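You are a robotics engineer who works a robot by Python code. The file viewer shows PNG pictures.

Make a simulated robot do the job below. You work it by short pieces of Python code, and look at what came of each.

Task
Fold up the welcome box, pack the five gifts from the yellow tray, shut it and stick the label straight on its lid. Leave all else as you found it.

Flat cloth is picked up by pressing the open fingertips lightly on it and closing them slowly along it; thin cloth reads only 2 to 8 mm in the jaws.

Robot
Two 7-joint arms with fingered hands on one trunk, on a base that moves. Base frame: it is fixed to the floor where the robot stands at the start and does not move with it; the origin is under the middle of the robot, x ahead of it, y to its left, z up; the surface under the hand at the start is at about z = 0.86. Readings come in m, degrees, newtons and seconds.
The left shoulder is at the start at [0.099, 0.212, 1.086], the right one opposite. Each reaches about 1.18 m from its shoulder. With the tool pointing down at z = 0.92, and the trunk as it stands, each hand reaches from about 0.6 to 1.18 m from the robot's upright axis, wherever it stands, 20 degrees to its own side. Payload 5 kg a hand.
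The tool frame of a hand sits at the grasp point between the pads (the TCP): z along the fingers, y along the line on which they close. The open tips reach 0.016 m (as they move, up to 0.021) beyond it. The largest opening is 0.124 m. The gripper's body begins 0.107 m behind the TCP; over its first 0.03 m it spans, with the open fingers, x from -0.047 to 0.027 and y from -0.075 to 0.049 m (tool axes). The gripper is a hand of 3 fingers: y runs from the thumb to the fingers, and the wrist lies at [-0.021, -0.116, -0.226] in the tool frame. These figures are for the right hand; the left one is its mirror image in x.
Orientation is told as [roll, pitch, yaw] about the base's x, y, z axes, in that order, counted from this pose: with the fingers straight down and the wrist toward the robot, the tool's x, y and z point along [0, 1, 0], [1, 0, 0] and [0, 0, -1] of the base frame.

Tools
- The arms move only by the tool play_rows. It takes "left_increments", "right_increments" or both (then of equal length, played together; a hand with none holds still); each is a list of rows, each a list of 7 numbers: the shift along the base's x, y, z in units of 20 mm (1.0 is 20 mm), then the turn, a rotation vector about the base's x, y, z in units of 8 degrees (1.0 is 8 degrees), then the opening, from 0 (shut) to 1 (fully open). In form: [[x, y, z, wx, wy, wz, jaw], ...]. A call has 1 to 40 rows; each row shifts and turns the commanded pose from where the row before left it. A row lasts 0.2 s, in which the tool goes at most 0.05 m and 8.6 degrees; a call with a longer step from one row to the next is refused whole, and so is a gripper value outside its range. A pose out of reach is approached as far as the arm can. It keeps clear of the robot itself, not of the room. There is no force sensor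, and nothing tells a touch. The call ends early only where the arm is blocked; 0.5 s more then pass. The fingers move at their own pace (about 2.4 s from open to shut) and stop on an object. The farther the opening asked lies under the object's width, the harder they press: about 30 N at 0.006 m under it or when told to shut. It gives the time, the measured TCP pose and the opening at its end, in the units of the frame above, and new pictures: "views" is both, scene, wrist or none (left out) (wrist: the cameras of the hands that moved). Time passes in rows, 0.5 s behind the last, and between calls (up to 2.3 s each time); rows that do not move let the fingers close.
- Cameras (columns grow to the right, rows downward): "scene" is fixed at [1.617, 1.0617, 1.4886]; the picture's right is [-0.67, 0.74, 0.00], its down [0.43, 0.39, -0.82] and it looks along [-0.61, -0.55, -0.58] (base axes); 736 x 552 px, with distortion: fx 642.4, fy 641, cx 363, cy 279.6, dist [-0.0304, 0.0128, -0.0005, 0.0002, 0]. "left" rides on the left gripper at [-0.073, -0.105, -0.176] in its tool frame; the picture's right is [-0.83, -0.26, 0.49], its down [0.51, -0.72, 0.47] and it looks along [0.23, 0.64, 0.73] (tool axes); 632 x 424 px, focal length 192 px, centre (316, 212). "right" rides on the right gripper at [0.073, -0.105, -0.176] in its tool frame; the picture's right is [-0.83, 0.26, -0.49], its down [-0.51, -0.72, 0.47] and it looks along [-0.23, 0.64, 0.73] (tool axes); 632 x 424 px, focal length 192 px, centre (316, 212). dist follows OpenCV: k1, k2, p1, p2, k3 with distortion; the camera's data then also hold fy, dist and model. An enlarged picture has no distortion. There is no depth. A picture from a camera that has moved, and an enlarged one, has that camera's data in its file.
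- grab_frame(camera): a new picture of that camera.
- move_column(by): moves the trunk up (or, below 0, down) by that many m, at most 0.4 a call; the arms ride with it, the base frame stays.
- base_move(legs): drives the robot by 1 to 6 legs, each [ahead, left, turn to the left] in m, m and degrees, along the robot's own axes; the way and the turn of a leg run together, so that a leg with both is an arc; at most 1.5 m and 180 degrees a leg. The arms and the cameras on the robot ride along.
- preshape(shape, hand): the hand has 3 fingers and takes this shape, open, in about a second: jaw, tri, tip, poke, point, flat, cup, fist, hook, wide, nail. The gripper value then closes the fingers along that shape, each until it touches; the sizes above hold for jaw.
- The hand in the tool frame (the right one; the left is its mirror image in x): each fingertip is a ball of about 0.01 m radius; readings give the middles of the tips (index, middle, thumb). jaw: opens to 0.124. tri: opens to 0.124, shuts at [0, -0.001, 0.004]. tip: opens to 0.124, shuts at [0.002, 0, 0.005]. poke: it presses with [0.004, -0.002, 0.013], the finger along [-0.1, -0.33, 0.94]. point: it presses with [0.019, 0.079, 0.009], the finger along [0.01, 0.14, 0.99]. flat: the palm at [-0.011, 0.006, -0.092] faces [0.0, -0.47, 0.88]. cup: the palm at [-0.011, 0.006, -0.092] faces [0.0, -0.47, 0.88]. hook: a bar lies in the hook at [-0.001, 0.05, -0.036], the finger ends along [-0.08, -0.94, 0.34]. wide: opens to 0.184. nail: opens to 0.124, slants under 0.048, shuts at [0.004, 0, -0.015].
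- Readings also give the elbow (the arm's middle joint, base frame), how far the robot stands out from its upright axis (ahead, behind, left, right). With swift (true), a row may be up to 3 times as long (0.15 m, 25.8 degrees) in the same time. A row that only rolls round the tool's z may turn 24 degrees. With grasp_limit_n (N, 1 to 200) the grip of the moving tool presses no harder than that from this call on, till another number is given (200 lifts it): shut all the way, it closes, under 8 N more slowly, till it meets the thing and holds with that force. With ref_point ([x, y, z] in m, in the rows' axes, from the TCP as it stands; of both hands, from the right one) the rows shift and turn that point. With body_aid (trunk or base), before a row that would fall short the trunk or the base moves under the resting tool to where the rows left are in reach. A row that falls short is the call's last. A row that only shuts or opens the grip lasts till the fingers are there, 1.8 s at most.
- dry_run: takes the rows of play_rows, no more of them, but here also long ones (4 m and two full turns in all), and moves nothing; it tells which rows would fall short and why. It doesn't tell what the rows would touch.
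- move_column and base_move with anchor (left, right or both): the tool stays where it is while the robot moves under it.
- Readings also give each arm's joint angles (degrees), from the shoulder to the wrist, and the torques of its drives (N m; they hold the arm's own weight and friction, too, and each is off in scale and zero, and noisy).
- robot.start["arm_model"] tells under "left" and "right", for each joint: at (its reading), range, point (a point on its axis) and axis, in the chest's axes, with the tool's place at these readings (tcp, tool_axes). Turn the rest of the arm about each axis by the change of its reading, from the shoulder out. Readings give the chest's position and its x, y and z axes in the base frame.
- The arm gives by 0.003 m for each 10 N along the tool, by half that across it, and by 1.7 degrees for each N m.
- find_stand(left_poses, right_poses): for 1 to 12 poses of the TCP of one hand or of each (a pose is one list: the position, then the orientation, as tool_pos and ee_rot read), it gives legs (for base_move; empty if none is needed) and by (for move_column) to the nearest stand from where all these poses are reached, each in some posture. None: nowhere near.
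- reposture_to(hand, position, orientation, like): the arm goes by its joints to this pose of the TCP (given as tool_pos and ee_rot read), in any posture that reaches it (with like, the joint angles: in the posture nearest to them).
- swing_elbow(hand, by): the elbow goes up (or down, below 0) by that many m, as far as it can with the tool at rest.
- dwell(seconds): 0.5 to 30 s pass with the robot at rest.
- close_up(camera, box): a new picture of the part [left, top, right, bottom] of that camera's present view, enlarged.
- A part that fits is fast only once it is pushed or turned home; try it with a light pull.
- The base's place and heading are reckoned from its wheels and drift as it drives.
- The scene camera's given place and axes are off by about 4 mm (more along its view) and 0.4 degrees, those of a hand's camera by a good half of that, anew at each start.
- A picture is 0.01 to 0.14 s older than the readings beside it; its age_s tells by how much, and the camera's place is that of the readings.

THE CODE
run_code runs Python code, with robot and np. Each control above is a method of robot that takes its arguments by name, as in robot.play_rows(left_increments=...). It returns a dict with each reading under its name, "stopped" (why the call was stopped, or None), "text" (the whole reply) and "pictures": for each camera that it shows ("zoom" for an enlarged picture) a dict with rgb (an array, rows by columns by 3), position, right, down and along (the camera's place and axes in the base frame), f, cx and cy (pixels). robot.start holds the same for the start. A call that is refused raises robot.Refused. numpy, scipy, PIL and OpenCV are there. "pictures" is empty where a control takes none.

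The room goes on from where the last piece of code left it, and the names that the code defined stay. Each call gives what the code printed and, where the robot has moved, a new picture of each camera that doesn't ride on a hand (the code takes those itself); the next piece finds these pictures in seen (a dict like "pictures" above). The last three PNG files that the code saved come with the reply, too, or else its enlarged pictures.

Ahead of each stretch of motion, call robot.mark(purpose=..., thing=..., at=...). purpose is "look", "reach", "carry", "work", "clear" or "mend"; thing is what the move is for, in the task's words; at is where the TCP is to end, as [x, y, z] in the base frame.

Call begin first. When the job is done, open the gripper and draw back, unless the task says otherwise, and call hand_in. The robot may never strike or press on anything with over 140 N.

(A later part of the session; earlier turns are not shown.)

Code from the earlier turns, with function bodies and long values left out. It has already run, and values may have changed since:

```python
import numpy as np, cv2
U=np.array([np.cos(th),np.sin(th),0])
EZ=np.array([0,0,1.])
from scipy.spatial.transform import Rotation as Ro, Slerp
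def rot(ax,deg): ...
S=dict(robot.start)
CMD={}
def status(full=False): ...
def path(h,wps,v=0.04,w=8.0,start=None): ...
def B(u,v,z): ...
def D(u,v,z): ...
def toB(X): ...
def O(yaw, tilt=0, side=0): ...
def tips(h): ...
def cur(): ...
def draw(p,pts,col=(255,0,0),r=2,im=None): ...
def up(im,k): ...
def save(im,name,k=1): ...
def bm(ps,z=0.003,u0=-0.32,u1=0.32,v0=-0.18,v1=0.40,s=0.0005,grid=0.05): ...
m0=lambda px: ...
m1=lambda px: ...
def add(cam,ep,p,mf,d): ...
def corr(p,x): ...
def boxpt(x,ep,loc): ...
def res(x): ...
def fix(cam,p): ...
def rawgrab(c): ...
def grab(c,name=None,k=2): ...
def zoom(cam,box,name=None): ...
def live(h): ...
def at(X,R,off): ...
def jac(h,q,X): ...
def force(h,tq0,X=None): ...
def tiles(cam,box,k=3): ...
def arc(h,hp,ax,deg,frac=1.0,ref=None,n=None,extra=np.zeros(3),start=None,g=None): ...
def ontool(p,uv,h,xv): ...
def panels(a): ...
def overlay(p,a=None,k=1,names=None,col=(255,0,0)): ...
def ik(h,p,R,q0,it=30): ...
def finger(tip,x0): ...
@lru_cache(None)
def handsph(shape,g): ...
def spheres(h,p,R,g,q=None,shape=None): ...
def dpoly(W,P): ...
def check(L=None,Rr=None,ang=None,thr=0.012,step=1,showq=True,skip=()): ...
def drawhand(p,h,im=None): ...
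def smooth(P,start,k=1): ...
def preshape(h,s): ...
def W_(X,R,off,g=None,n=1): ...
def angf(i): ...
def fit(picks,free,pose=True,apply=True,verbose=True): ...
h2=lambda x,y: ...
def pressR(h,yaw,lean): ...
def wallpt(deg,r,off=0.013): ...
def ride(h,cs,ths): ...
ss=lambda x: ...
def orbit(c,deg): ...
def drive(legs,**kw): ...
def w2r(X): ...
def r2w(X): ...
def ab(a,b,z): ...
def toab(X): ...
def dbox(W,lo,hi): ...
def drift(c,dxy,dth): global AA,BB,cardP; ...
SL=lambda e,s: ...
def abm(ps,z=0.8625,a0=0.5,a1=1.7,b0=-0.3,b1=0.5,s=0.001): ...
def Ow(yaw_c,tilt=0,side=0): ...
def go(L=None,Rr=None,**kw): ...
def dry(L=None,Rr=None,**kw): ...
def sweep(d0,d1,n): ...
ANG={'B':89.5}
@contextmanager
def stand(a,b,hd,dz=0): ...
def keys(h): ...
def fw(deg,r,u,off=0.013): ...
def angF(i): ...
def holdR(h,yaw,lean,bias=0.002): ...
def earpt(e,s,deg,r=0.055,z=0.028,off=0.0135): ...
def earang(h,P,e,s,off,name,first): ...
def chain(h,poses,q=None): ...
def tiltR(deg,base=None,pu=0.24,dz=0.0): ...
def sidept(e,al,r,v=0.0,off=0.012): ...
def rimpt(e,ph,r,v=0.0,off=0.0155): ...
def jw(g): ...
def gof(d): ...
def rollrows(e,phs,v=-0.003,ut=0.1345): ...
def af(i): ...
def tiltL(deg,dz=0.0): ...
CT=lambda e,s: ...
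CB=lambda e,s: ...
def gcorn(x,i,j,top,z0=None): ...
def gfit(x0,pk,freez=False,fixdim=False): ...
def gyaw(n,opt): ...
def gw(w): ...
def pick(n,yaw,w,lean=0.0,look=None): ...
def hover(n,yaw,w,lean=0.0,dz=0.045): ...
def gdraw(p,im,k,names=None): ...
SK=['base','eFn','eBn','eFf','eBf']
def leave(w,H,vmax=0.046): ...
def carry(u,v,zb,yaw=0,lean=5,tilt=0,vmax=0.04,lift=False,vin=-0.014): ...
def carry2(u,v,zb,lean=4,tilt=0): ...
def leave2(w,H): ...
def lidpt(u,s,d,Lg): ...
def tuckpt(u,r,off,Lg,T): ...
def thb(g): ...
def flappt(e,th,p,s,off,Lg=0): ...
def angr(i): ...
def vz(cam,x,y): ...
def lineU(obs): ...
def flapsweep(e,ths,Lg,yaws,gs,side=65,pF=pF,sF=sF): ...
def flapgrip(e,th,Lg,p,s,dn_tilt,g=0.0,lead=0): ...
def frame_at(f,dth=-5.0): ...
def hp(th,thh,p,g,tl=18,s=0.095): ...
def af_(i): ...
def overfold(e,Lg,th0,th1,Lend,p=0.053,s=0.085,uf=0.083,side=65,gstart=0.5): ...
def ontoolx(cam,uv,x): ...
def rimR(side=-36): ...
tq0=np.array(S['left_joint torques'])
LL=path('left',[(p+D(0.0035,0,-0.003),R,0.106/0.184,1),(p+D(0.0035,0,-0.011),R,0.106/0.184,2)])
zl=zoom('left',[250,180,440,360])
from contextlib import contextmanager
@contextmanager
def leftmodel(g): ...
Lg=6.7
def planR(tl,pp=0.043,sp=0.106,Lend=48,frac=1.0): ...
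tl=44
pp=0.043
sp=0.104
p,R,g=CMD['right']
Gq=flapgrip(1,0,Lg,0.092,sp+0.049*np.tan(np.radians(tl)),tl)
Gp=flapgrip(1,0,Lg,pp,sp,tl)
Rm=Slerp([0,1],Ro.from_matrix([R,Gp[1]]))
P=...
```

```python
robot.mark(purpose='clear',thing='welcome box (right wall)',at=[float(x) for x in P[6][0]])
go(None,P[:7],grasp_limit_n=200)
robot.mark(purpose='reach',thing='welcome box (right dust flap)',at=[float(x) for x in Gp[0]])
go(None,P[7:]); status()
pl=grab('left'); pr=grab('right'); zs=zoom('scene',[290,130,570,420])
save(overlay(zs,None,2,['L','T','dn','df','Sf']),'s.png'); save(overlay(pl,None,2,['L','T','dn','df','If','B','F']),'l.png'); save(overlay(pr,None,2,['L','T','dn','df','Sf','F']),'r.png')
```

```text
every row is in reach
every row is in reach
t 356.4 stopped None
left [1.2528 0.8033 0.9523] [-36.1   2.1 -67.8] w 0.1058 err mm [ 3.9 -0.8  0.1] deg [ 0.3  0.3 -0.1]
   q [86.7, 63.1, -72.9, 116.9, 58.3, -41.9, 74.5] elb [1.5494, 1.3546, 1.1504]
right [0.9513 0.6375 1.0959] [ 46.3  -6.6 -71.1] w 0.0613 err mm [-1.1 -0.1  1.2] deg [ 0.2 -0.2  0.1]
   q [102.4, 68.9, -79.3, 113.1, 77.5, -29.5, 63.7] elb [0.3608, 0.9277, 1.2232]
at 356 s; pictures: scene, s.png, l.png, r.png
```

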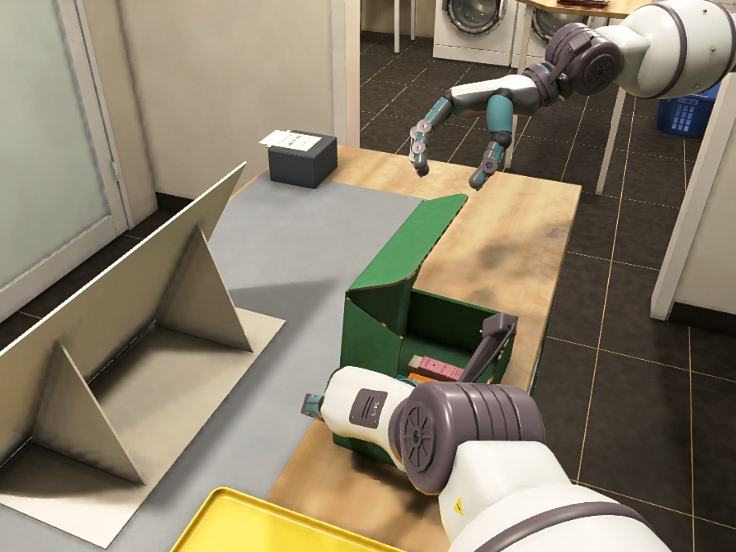

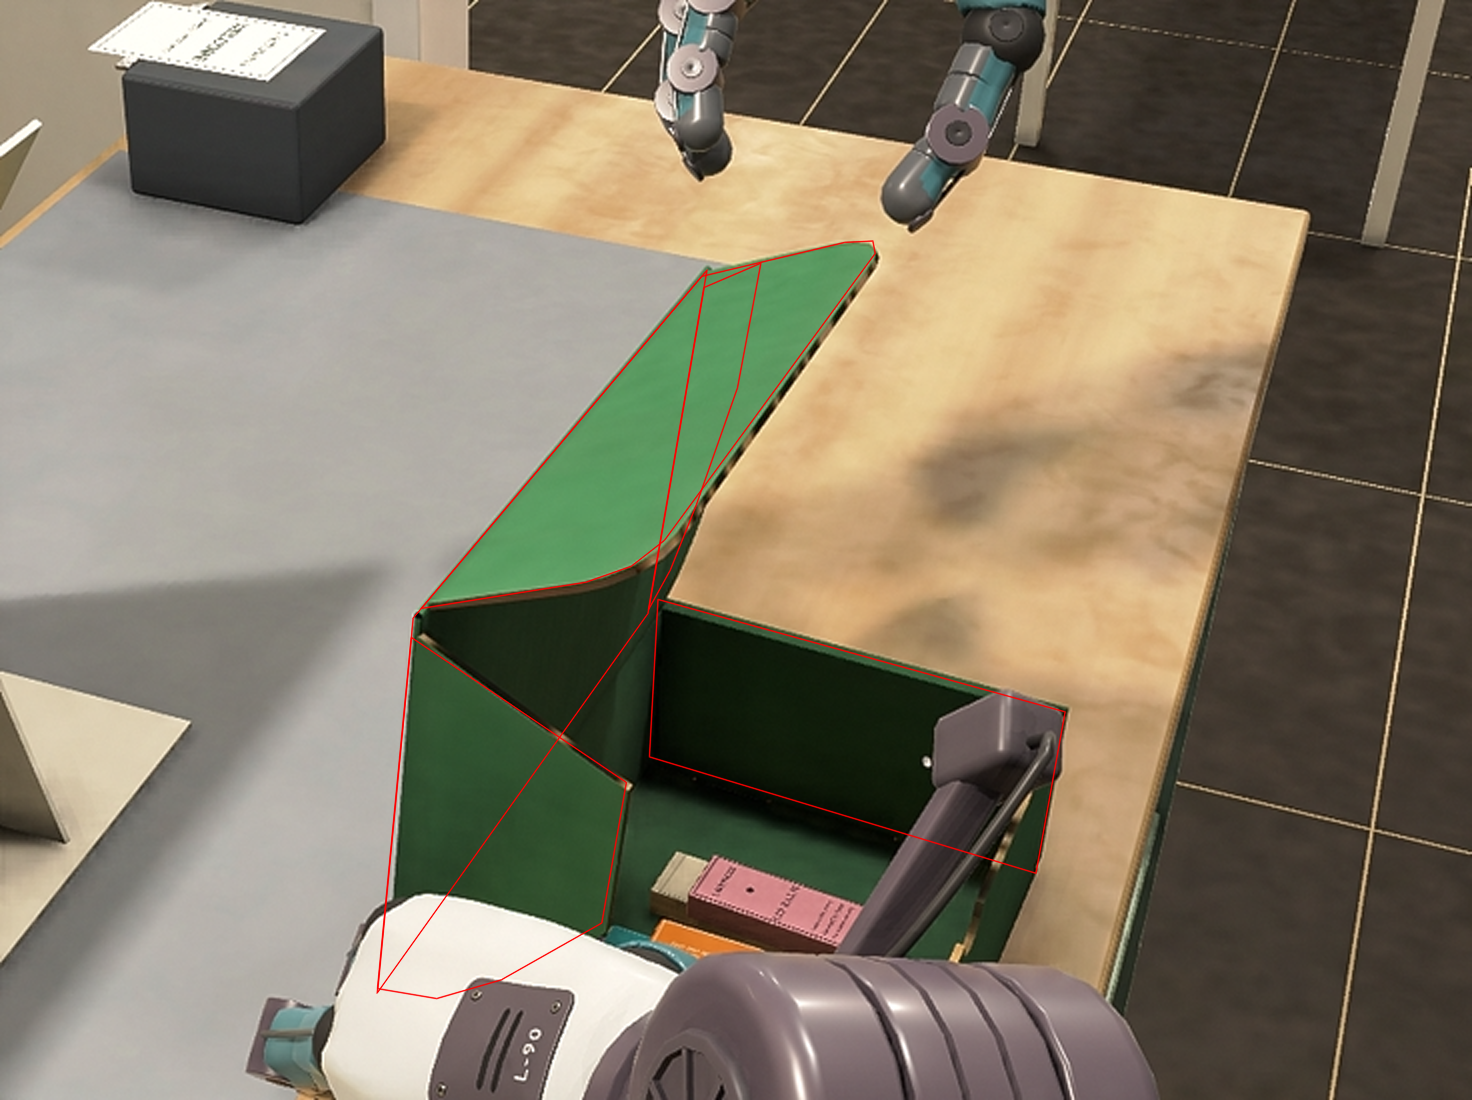

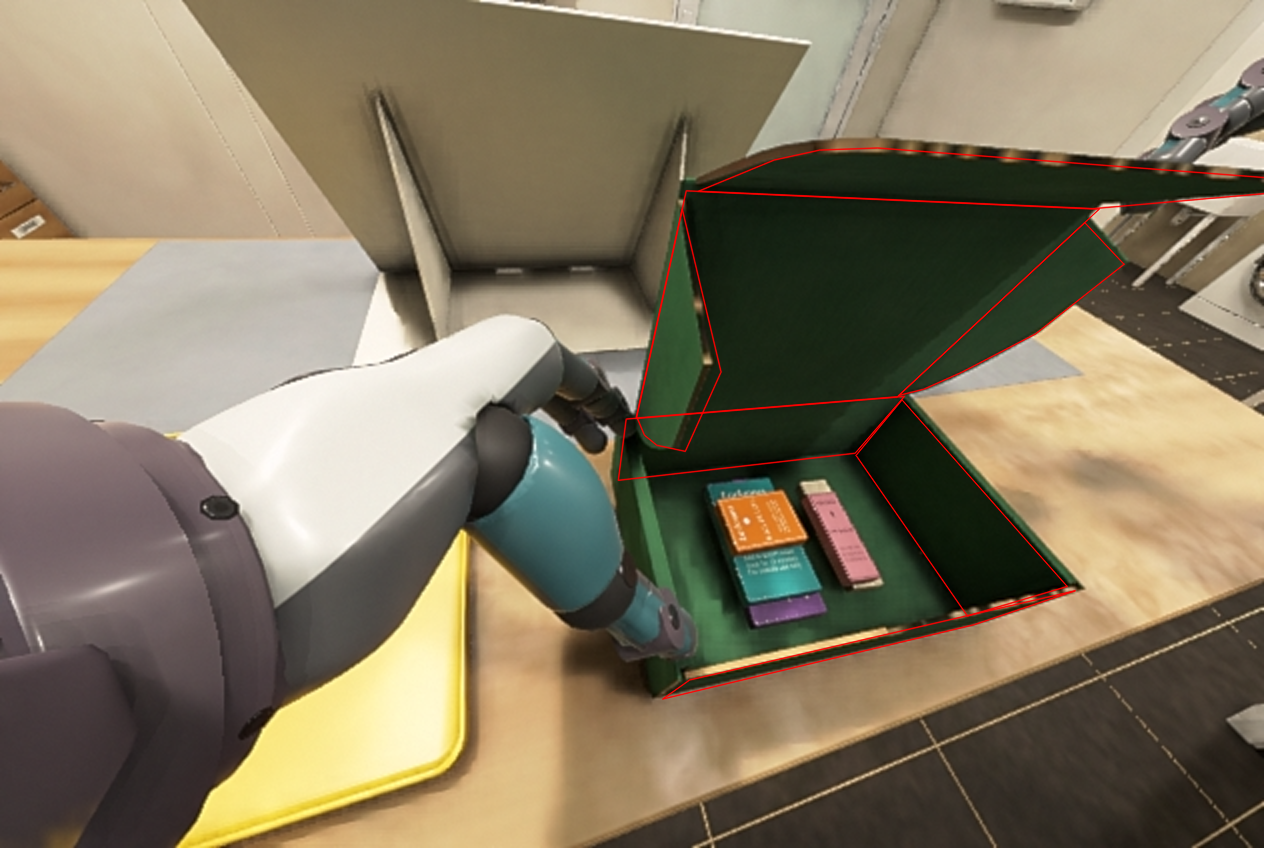

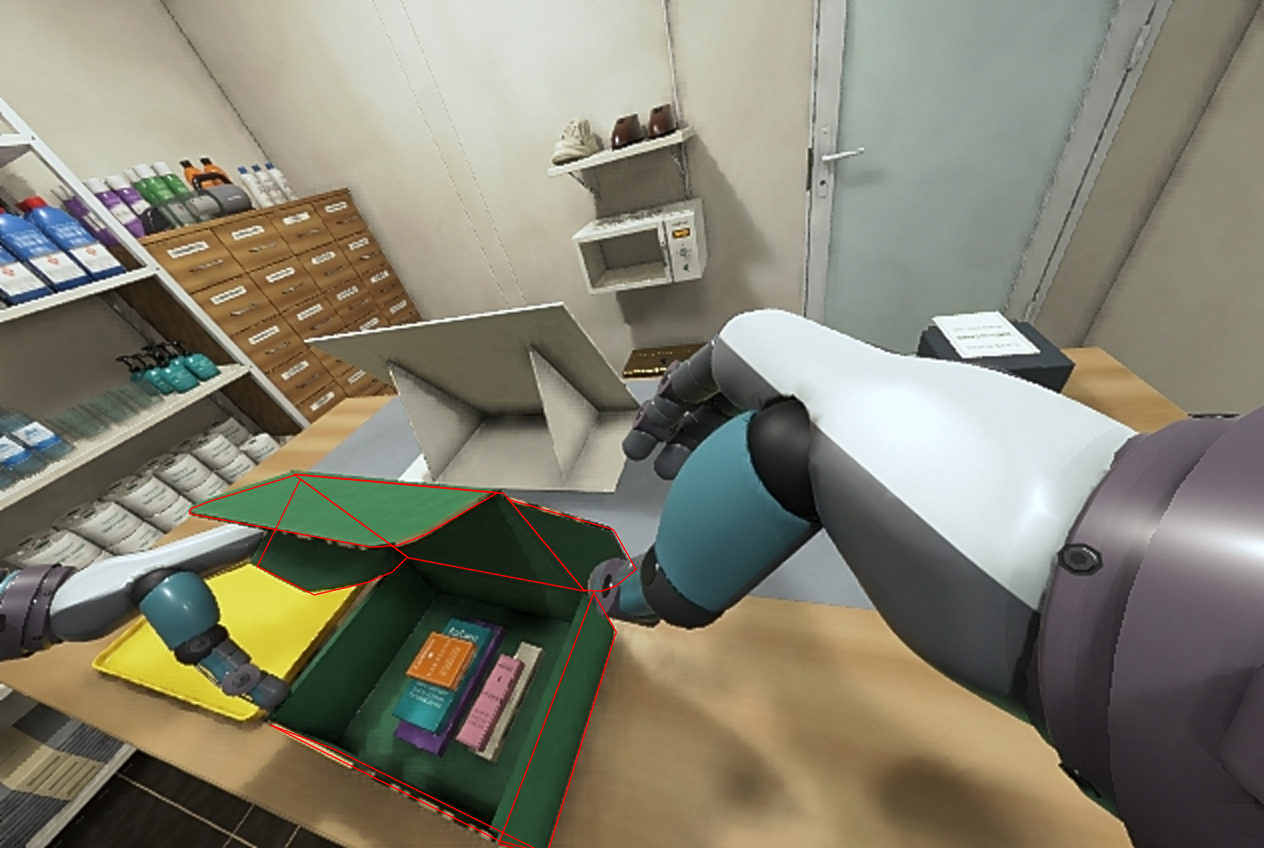

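```python
print(toB(tips('left')),force('left',tq0))
P=path('right',[(Gp[0],Gp[1],0.27,3)])+[[Gp[0],Gp[1],0.0]]
robot.mark(purpose='reach',thing='welcome box (right dust flap)',at=[float(x) for x in Gp[0]])
go(None,P); status(True); print(toB(tips('left')),force('left',tq0),toB(tips('right')))
pl=grab('left'); pr=grab('right')
save(overlay(pl,None,2,['L','T','dn','df','If','B','F']),'l.png'); save(overlay(pr,None,2,['L','T','dn','df','Sf','F']),'r.png')
```

```text
[[-0.1241  0.0638  0.0913]
 [-0.1435  0.0631  0.0767]
 [-0.1258 -0.0625  0.0919]] [-1.3 -1.   1.9]
every row is in reach
t 359.5 stopped None
left [1.2529 0.8035 0.9523] [-36.1   2.1 -67.8] w 0.1058 err mm [ 4.  -0.6  0.1] deg [ 0.3  0.3 -0.1]
   q [86.9, 63.1, -72.8, 117.1, 58.5, -42.0, 74.4] elb [1.5507, 1.3557, 1.151]
   tips [[-0.0093, 0.0614, 0.005], [0.015, 0.0624, 0.0053], [0.0004, -0.0645, 0.0029]] tq [33.03, 11.94, 21.21, 8.11, -0.17, 1.19, -0.32]
right [1.0003 0.6505 1.0472] [ 46.2  -6.7 -70.9] w 0.0 err mm [-0.2  2.3 -0.5] deg [ 0.1 -0.2  0.3]
   q [99.0, 63.8, -80.7, 113.2, 63.0, -28.0, 75.5] elb [0.3908, 0.9013, 1.1968]
   tips [[0.0075, 0.0055, 0.0043], [-0.0151, 0.006, 0.0057], [0.0, -0.0118, 0.0026]] tq [18.25, 9.39, 23.32, 1.2, -0.22, 0.64, -0.09]
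[[-0.1242  0.0636  0.0913]
 [-0.1437  0.063   0.0767]
 [-0.126  -0.0626  0.0919]] [-0.8 -1.3  2.5] [[0.1491 0.07   0.1901]
 [0.1637 0.0725 0.173 ]
 [0.1556 0.0533 0.1838]]
at 359 s; pictures: scene, l.png, r.png
```

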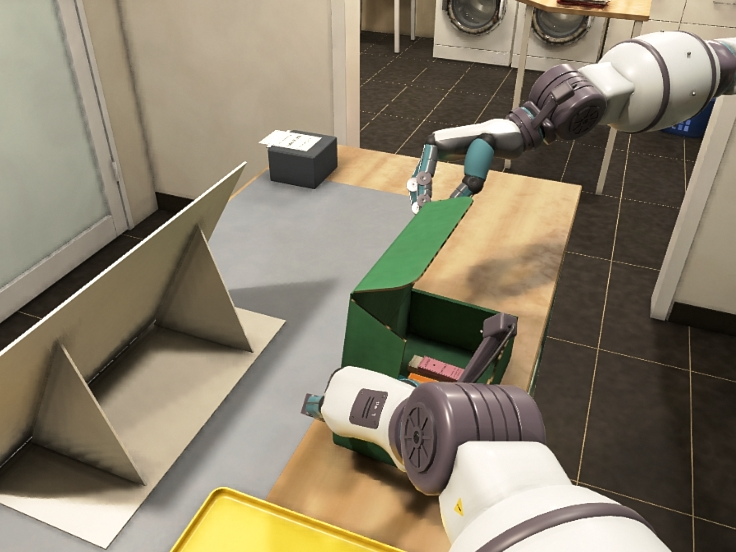

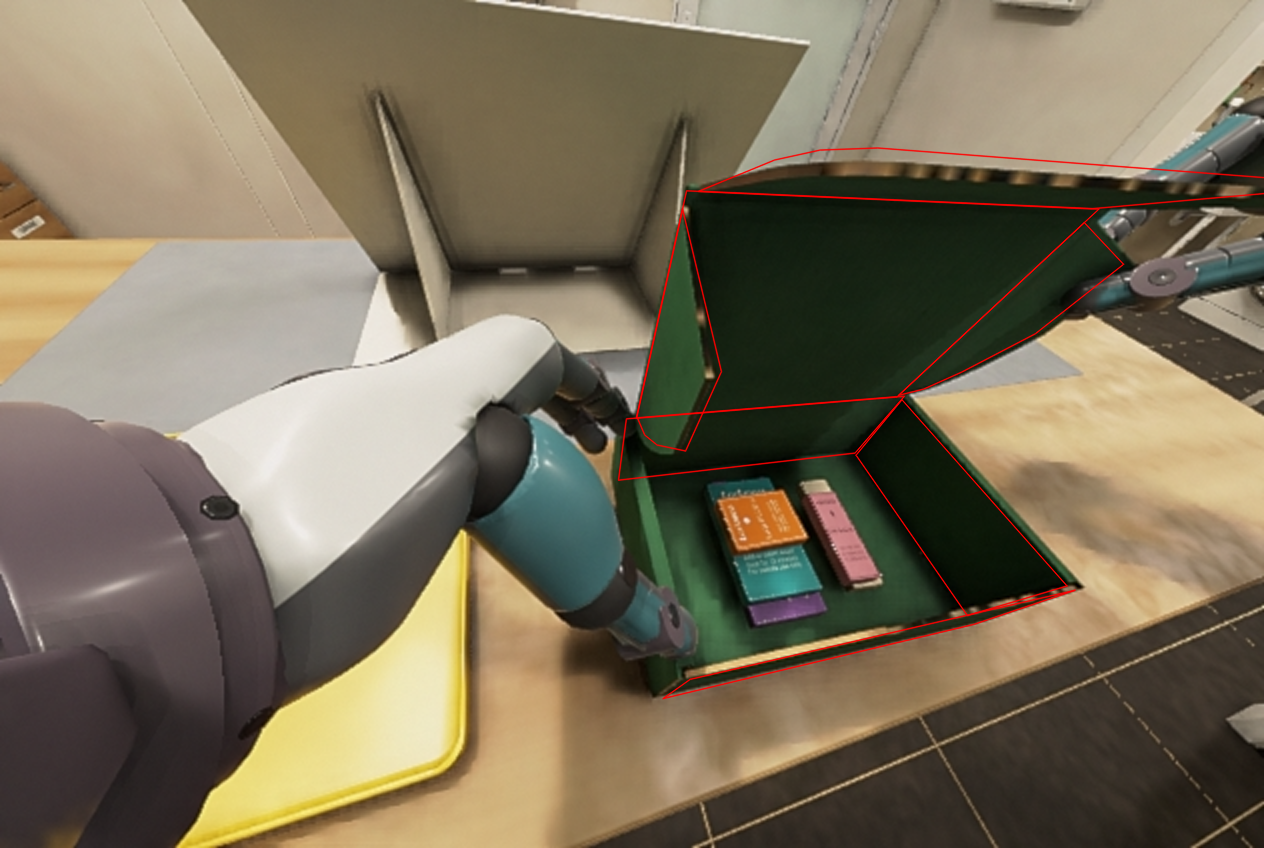

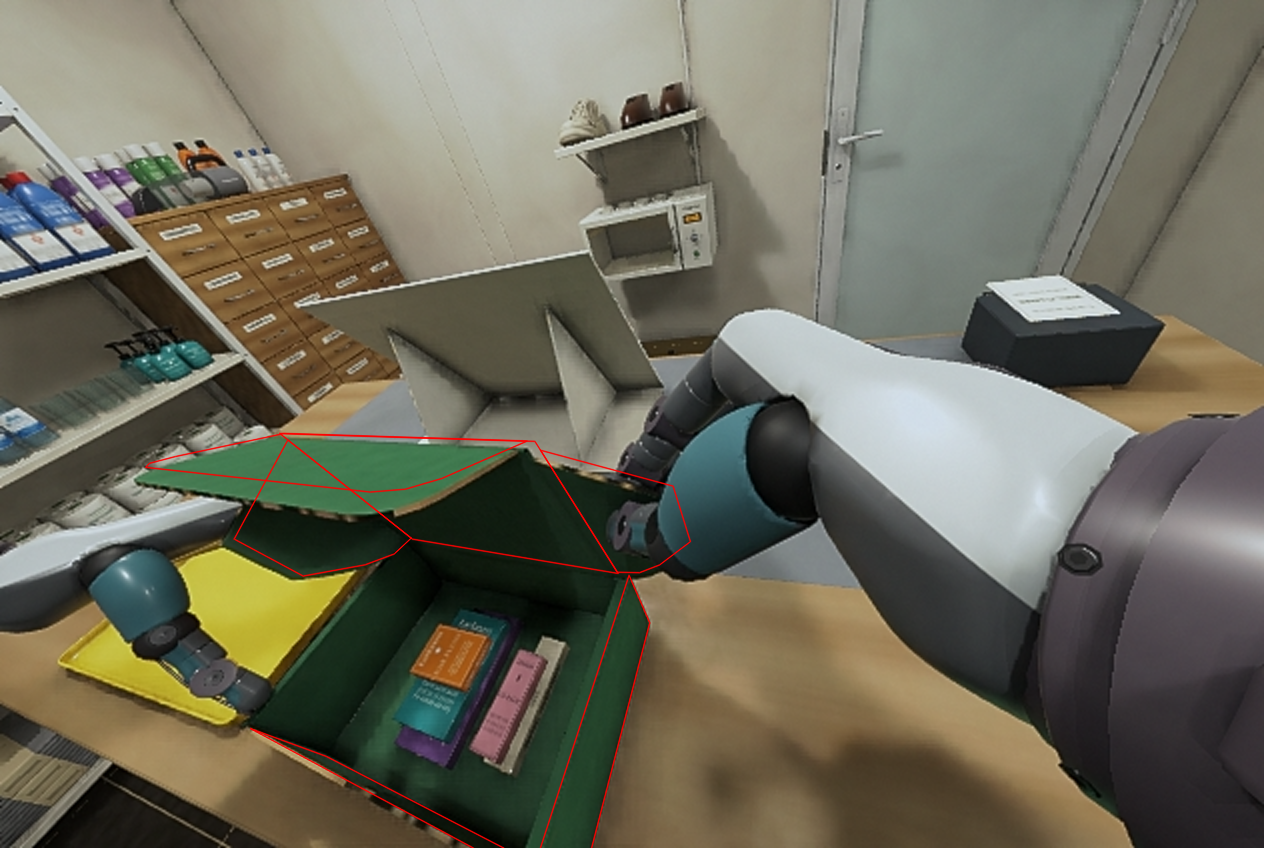

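```python
def fg(th,Li,tl_=None):
    R=rot(U,Li)@O(90-th,0,90-(tl if tl_ is None else tl_))
    return [at(flappt(1,th,pp,sp,0,Li),R,[0,-0.002,0.004]),R,0.0]
P=[list(CMD['right'])]; A=[dict(ANG)]
for t in [3,9,16,24,32,40,48,56,64,72,80,87,94]:
    Li=np.interp(t,[0,60],[7.5,3]); P.append(fg(t,Li)); A.append(dict(ANG,df=t,L=Li))
p,R,g=CMD['left']; LL=path('left',[(p-EZ*0.004,R,g,1)])
with leftmodel(0.85): check(None,P,lambda i:A[i],thr=0.01,skip=SK+['Sn','Rn','In','dn','df'])
robot.mark(purpose='work',thing='welcome box (right dust flap)',at=[float(x) for x in P[-1][0]])
go(LL,P); status(True); print(toB(tips('left')),force('left',tq0),toB(tips('right')))
ANG.update(df=94,L=3)
pl=grab('left'); pr=grab('right'); zs=zoom('scene',[290,130,570,420])
save(overlay(zs,None,2,['L','T','dn','df','Sf']),'s.png');save(overlay(pl,None,2,['L','T','dn','df','If','B','F']),'l.png'); save(overlay(pr,None,2,['L','T','dn','df','Sf','F']),'r.png')
```

```text
('left', 'F') rows 0-13 min 9 mm at 0 th2 ['th2']
('left', 'B') rows 0-13 min 10 mm at 0 idx3 ['idx3']
('left', 'L') rows 0-13 min 7 mm at 1 idx3 ['idx3']
('right', 'IK') rows 11-13 min -133 mm at 13  ['']
right 14 q [ 108.   27.  -93.  118.   35. -115.  172.] elbowB [ 0.4232 -0.1754  0.3397]
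every row is in reach
t 365.0 stopped None
left [1.253  0.8049 0.9523] [-36.    2.4 -67.7] w 0.1076 err mm [4.1 0.8 4.1] deg [ 0.6  0.3 -0. ]
   q [86.6, 62.9, -73.0, 116.7, 58.7, -41.9, 74.1] elb [1.5483, 1.3576, 1.1497]
   tips [[-0.0081, 0.0626, 0.0045], [0.015, 0.0624, 0.0053], [-0.0005, -0.0628, 0.0043]] tq [29.9, 11.9, 17.98, 8.21, 0.07, 0.69, -0.48]
right [1.0318 0.7013 1.0482] [  49.     0.3 -165.1] w 0.0 err mm [-0.7  0.9  2.3] deg [ 0.  -0.1  0. ]
   q [52.7, -4.9, -30.0, 116.3, -54.7, -115.5, 106.1] elb [0.8331, 1.0603, 0.8559]
   tips [[0.0083, 0.0041, 0.0034], [-0.0188, 0.0055, 0.0042], [0.0, -0.0118, 0.0026]] tq [17.18, -9.57, 1.51, 9.1, -0.45, 0.17, -0.21]
[[-0.1262  0.0635  0.0906]
 [-0.1444  0.0616  0.0764]
 [-0.125  -0.0622  0.0915]] [-2.2 -0.5  6.8] [[0.1158 0.0347 0.192 ]
 [0.1159 0.0174 0.171 ]
 [0.0995 0.0297 0.1864]]
at 365 s; pictures: scene, s.png, l.png, r.png
```

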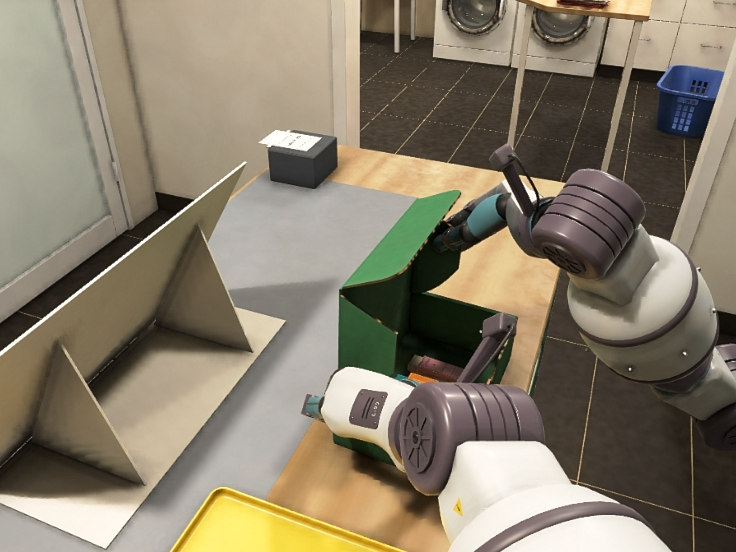

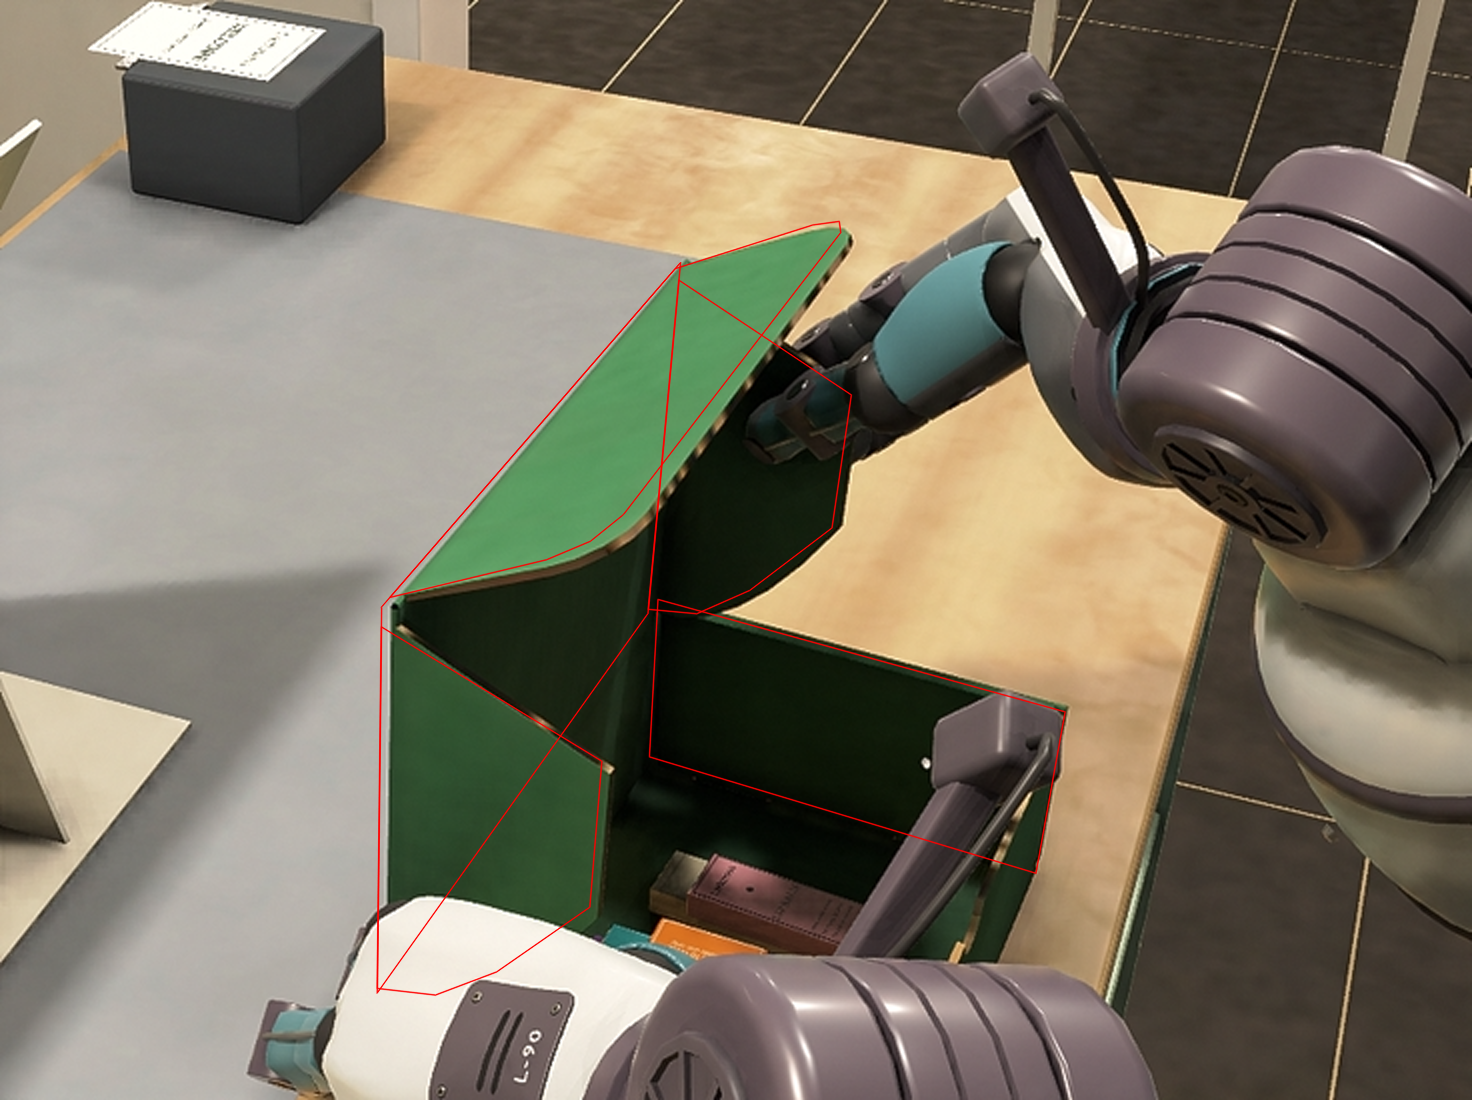

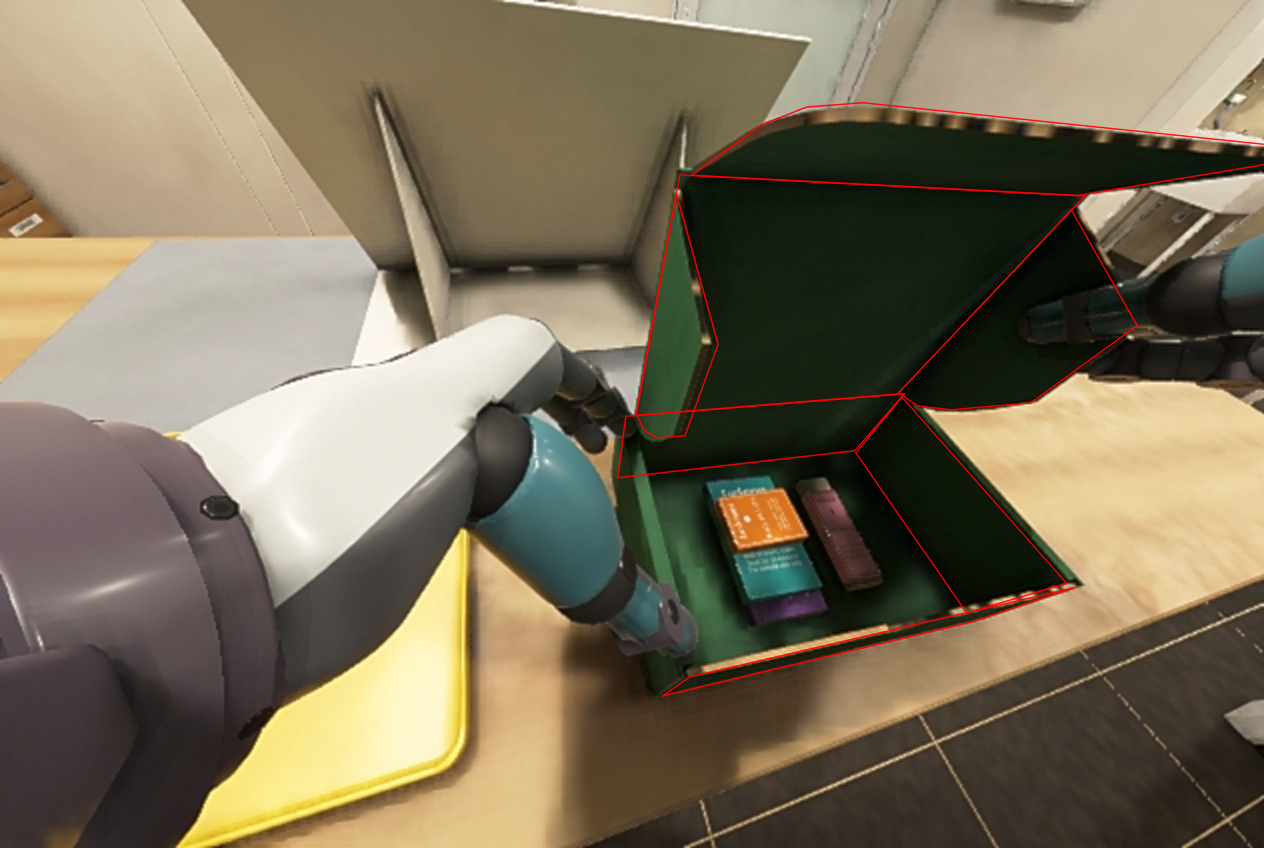

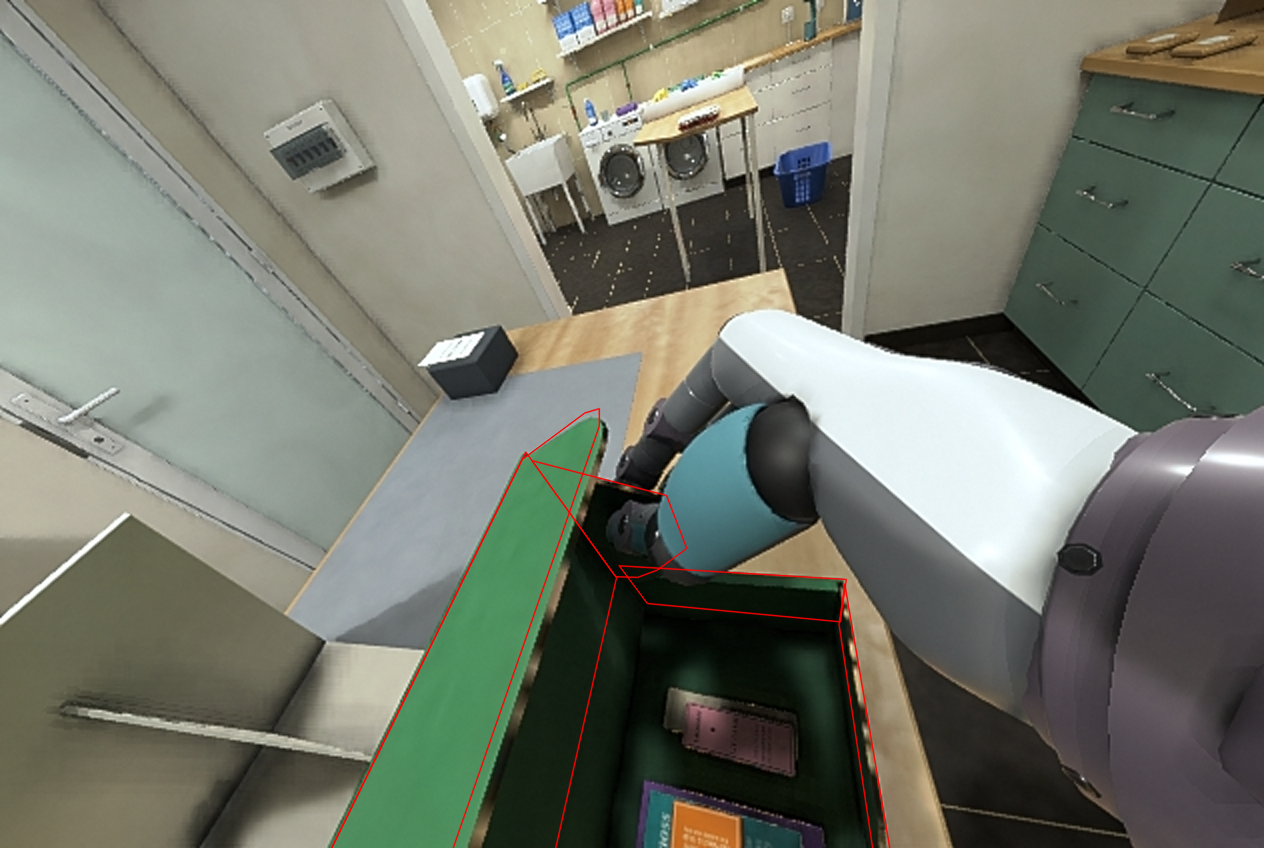

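```python
Ls=[7,13,19,25,30]
P=[fg(94,Li,tl+(Li-3)*0.05) for Li in Ls]
P2=[fg(93,Li,tl+(Li-3)*0.05) for Li in (36,42,47)]
with leftmodel(0.85): check(None,P+P2,lambda i:dict(ANG,L=(Ls+[36,42,47])[i]),thr=0.012,skip=SK+['Sn','Rn','In','dn','df'])
dry(None,P+P2)
tqr=np.array(S['right_joint torques'])
robot.mark(purpose='work',thing='welcome box (lid)',at=[float(x) for x in P2[-1][0]])
go(None,P,grasp_limit_n=14); status(True); print(force('left',tq0),force('right',tqr))
ANG.update(L=30)
pl=grab('left'); pr=grab('right'); zl=zoom('left',[270,150,600,370])
save(overlay(zl,None,2,['L','dn','df']),'l.png'); save(overlay(pr,None,2,['L','T','dn','df','Sf','F']),'r.png')
```

```text
('left', 'F') rows 0-7 min 7 mm at 0 th2 ['th2']
('left', 'B') rows 0-7 min 8 mm at 0 idx3 ['idx3']
('left', 'L') rows 0-7 min 2 mm at 7 idx3 ['idx3']
right 8 q [ 34.   9. -43. 117. -75. -90. 156.] elbowB [ 0.2996 -0.5183 -0.0632]
every row is in reach
every row is in reach
t 366.6 stopped None
left [1.2526 0.8046 0.9523] [-36.    2.4 -67.7] w 0.1062 err mm [3.7 0.5 4.1] deg [ 0.6  0.3 -0. ]
   q [86.7, 62.9, -73.1, 116.7, 58.8, -42.0, 74.0] elb [1.5504, 1.3549, 1.1514]
   tips [[-0.009, 0.0635, 0.005], [0.015, 0.0624, 0.0053], [0.0, -0.0645, 0.0037]] tq [29.49, 11.53, 18.56, 8.35, -0.09, 0.76, -0.39]
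right [1.0183 0.7415 1.0131] [  74.8    1.8 -164.5] w 0.0 err mm [-0.7  1.7  1.8] deg [-0.3  0.1  0.1]
   q [39.7, 4.2, -39.5, 121.3, -64.4, -99.0, 134.1] elb [0.7325, 1.1286, 0.8029]
   tips [[0.0085, 0.0053, 0.0054], [-0.0153, 0.0042, 0.0048], [0.0004, -0.0128, 0.0048]] tq [10.72, -7.42, 2.98, 10.51, -0.42, -0.04, -0.62]
[-2.7 -2.   7.1] [-0.6  0.3  1.8]
at 367 s; pictures: scene, l.png, r.png
```

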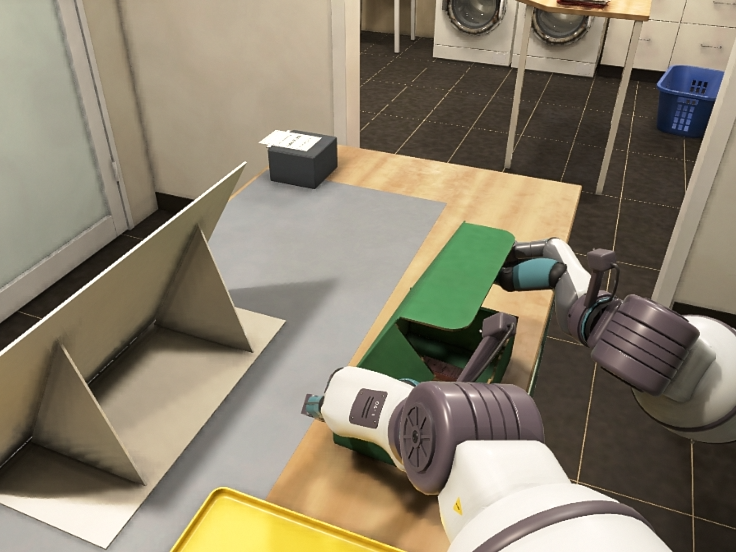

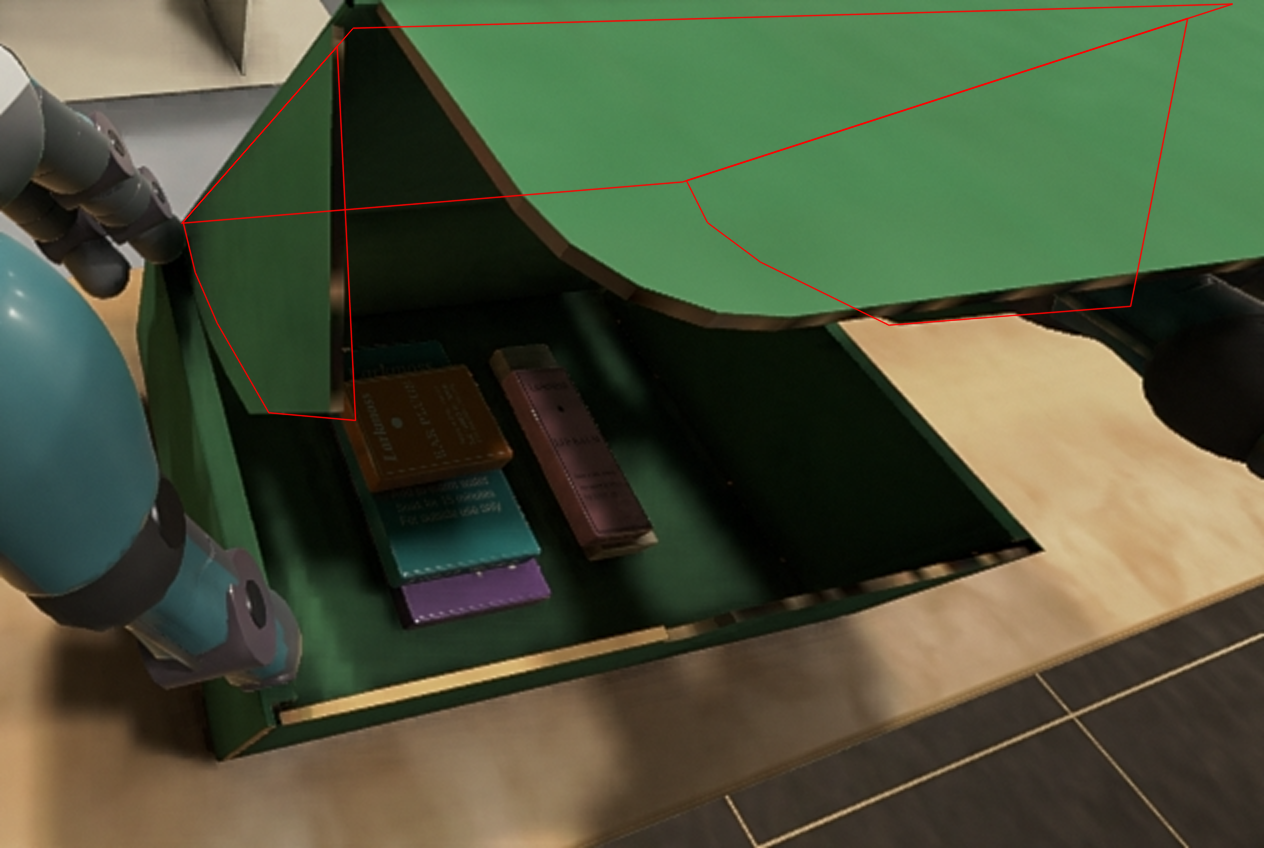

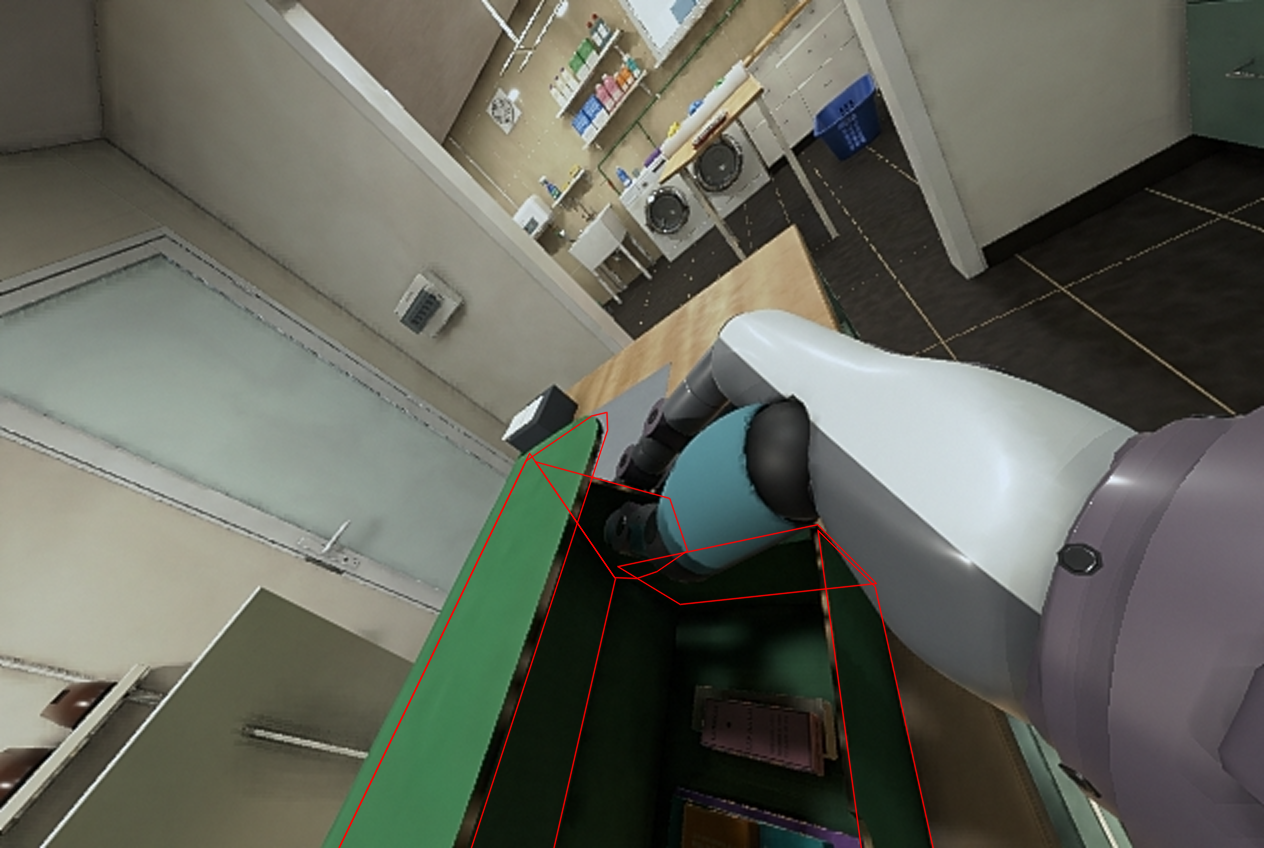

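```python
P2=[fg(93,Li,tl+(Li-3)*0.05) for Li in (36,42,47,50)]
go(None,P2); status(True); print(force('left',tq0),force('right',tqr),toB(tips('right')))
ANG.update(L=48)
pl=grab('left'); pr=grab('right'); zr=zoom('right',[230,190,470,400]); zs=zoom('scene',[310,220,570,420])
save(overlay(pl,None,2,['L','T','dn','df']),'l.png'); save(cv2.convertScaleAbs(up(zr['rgb'],2),alpha=2.2),'r.png'); save(overlay(zs,None,2,['L','T']),'s.png')
```

```text
every row is in reach
t 367.9 stopped None
left [1.2526 0.8047 0.9521] [-35.9   2.3 -67.8] w 0.1067 err mm [3.7 0.6 3.9] deg [ 0.5  0.2 -0.2]
   q [86.6, 62.9, -73.1, 116.7, 58.6, -41.9, 74.1] elb [1.5504, 1.3549, 1.1514]
   tips [[-0.0079, 0.0628, 0.0051], [0.015, 0.0624, 0.0053], [0.0, -0.0645, 0.0037]] tq [29.75, 11.2, 18.75, 8.76, 0.1, 0.79, -0.45]
right [1.0123 0.7596 0.9774] [  94.1    2.2 -162.8] w 0.0 err mm [-0.1  2.8  2.1] deg [-0.5 -0.   0.2]
   q [34.7, 11.1, -45.0, 115.6, -76.4, -90.7, 160.5] elb [0.6652, 1.1489, 0.799]
   tips [[0.0085, 0.0053, 0.0054], [-0.015, 0.0048, 0.0045], [0.0011, -0.0124, 0.0031]] tq [9.66, -3.08, 3.01, 12.94, -0.45, 0.07, -0.94]
[-2.6 -0.4  6.3] [0.1 0.4 2. ] [[ 0.1165 -0.0299  0.1259]
 [ 0.1151 -0.0291  0.1024]
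 [ 0.0985 -0.0312  0.119 ]]
at 368 s; pictures: scene, l.png, r.png, s.png
```

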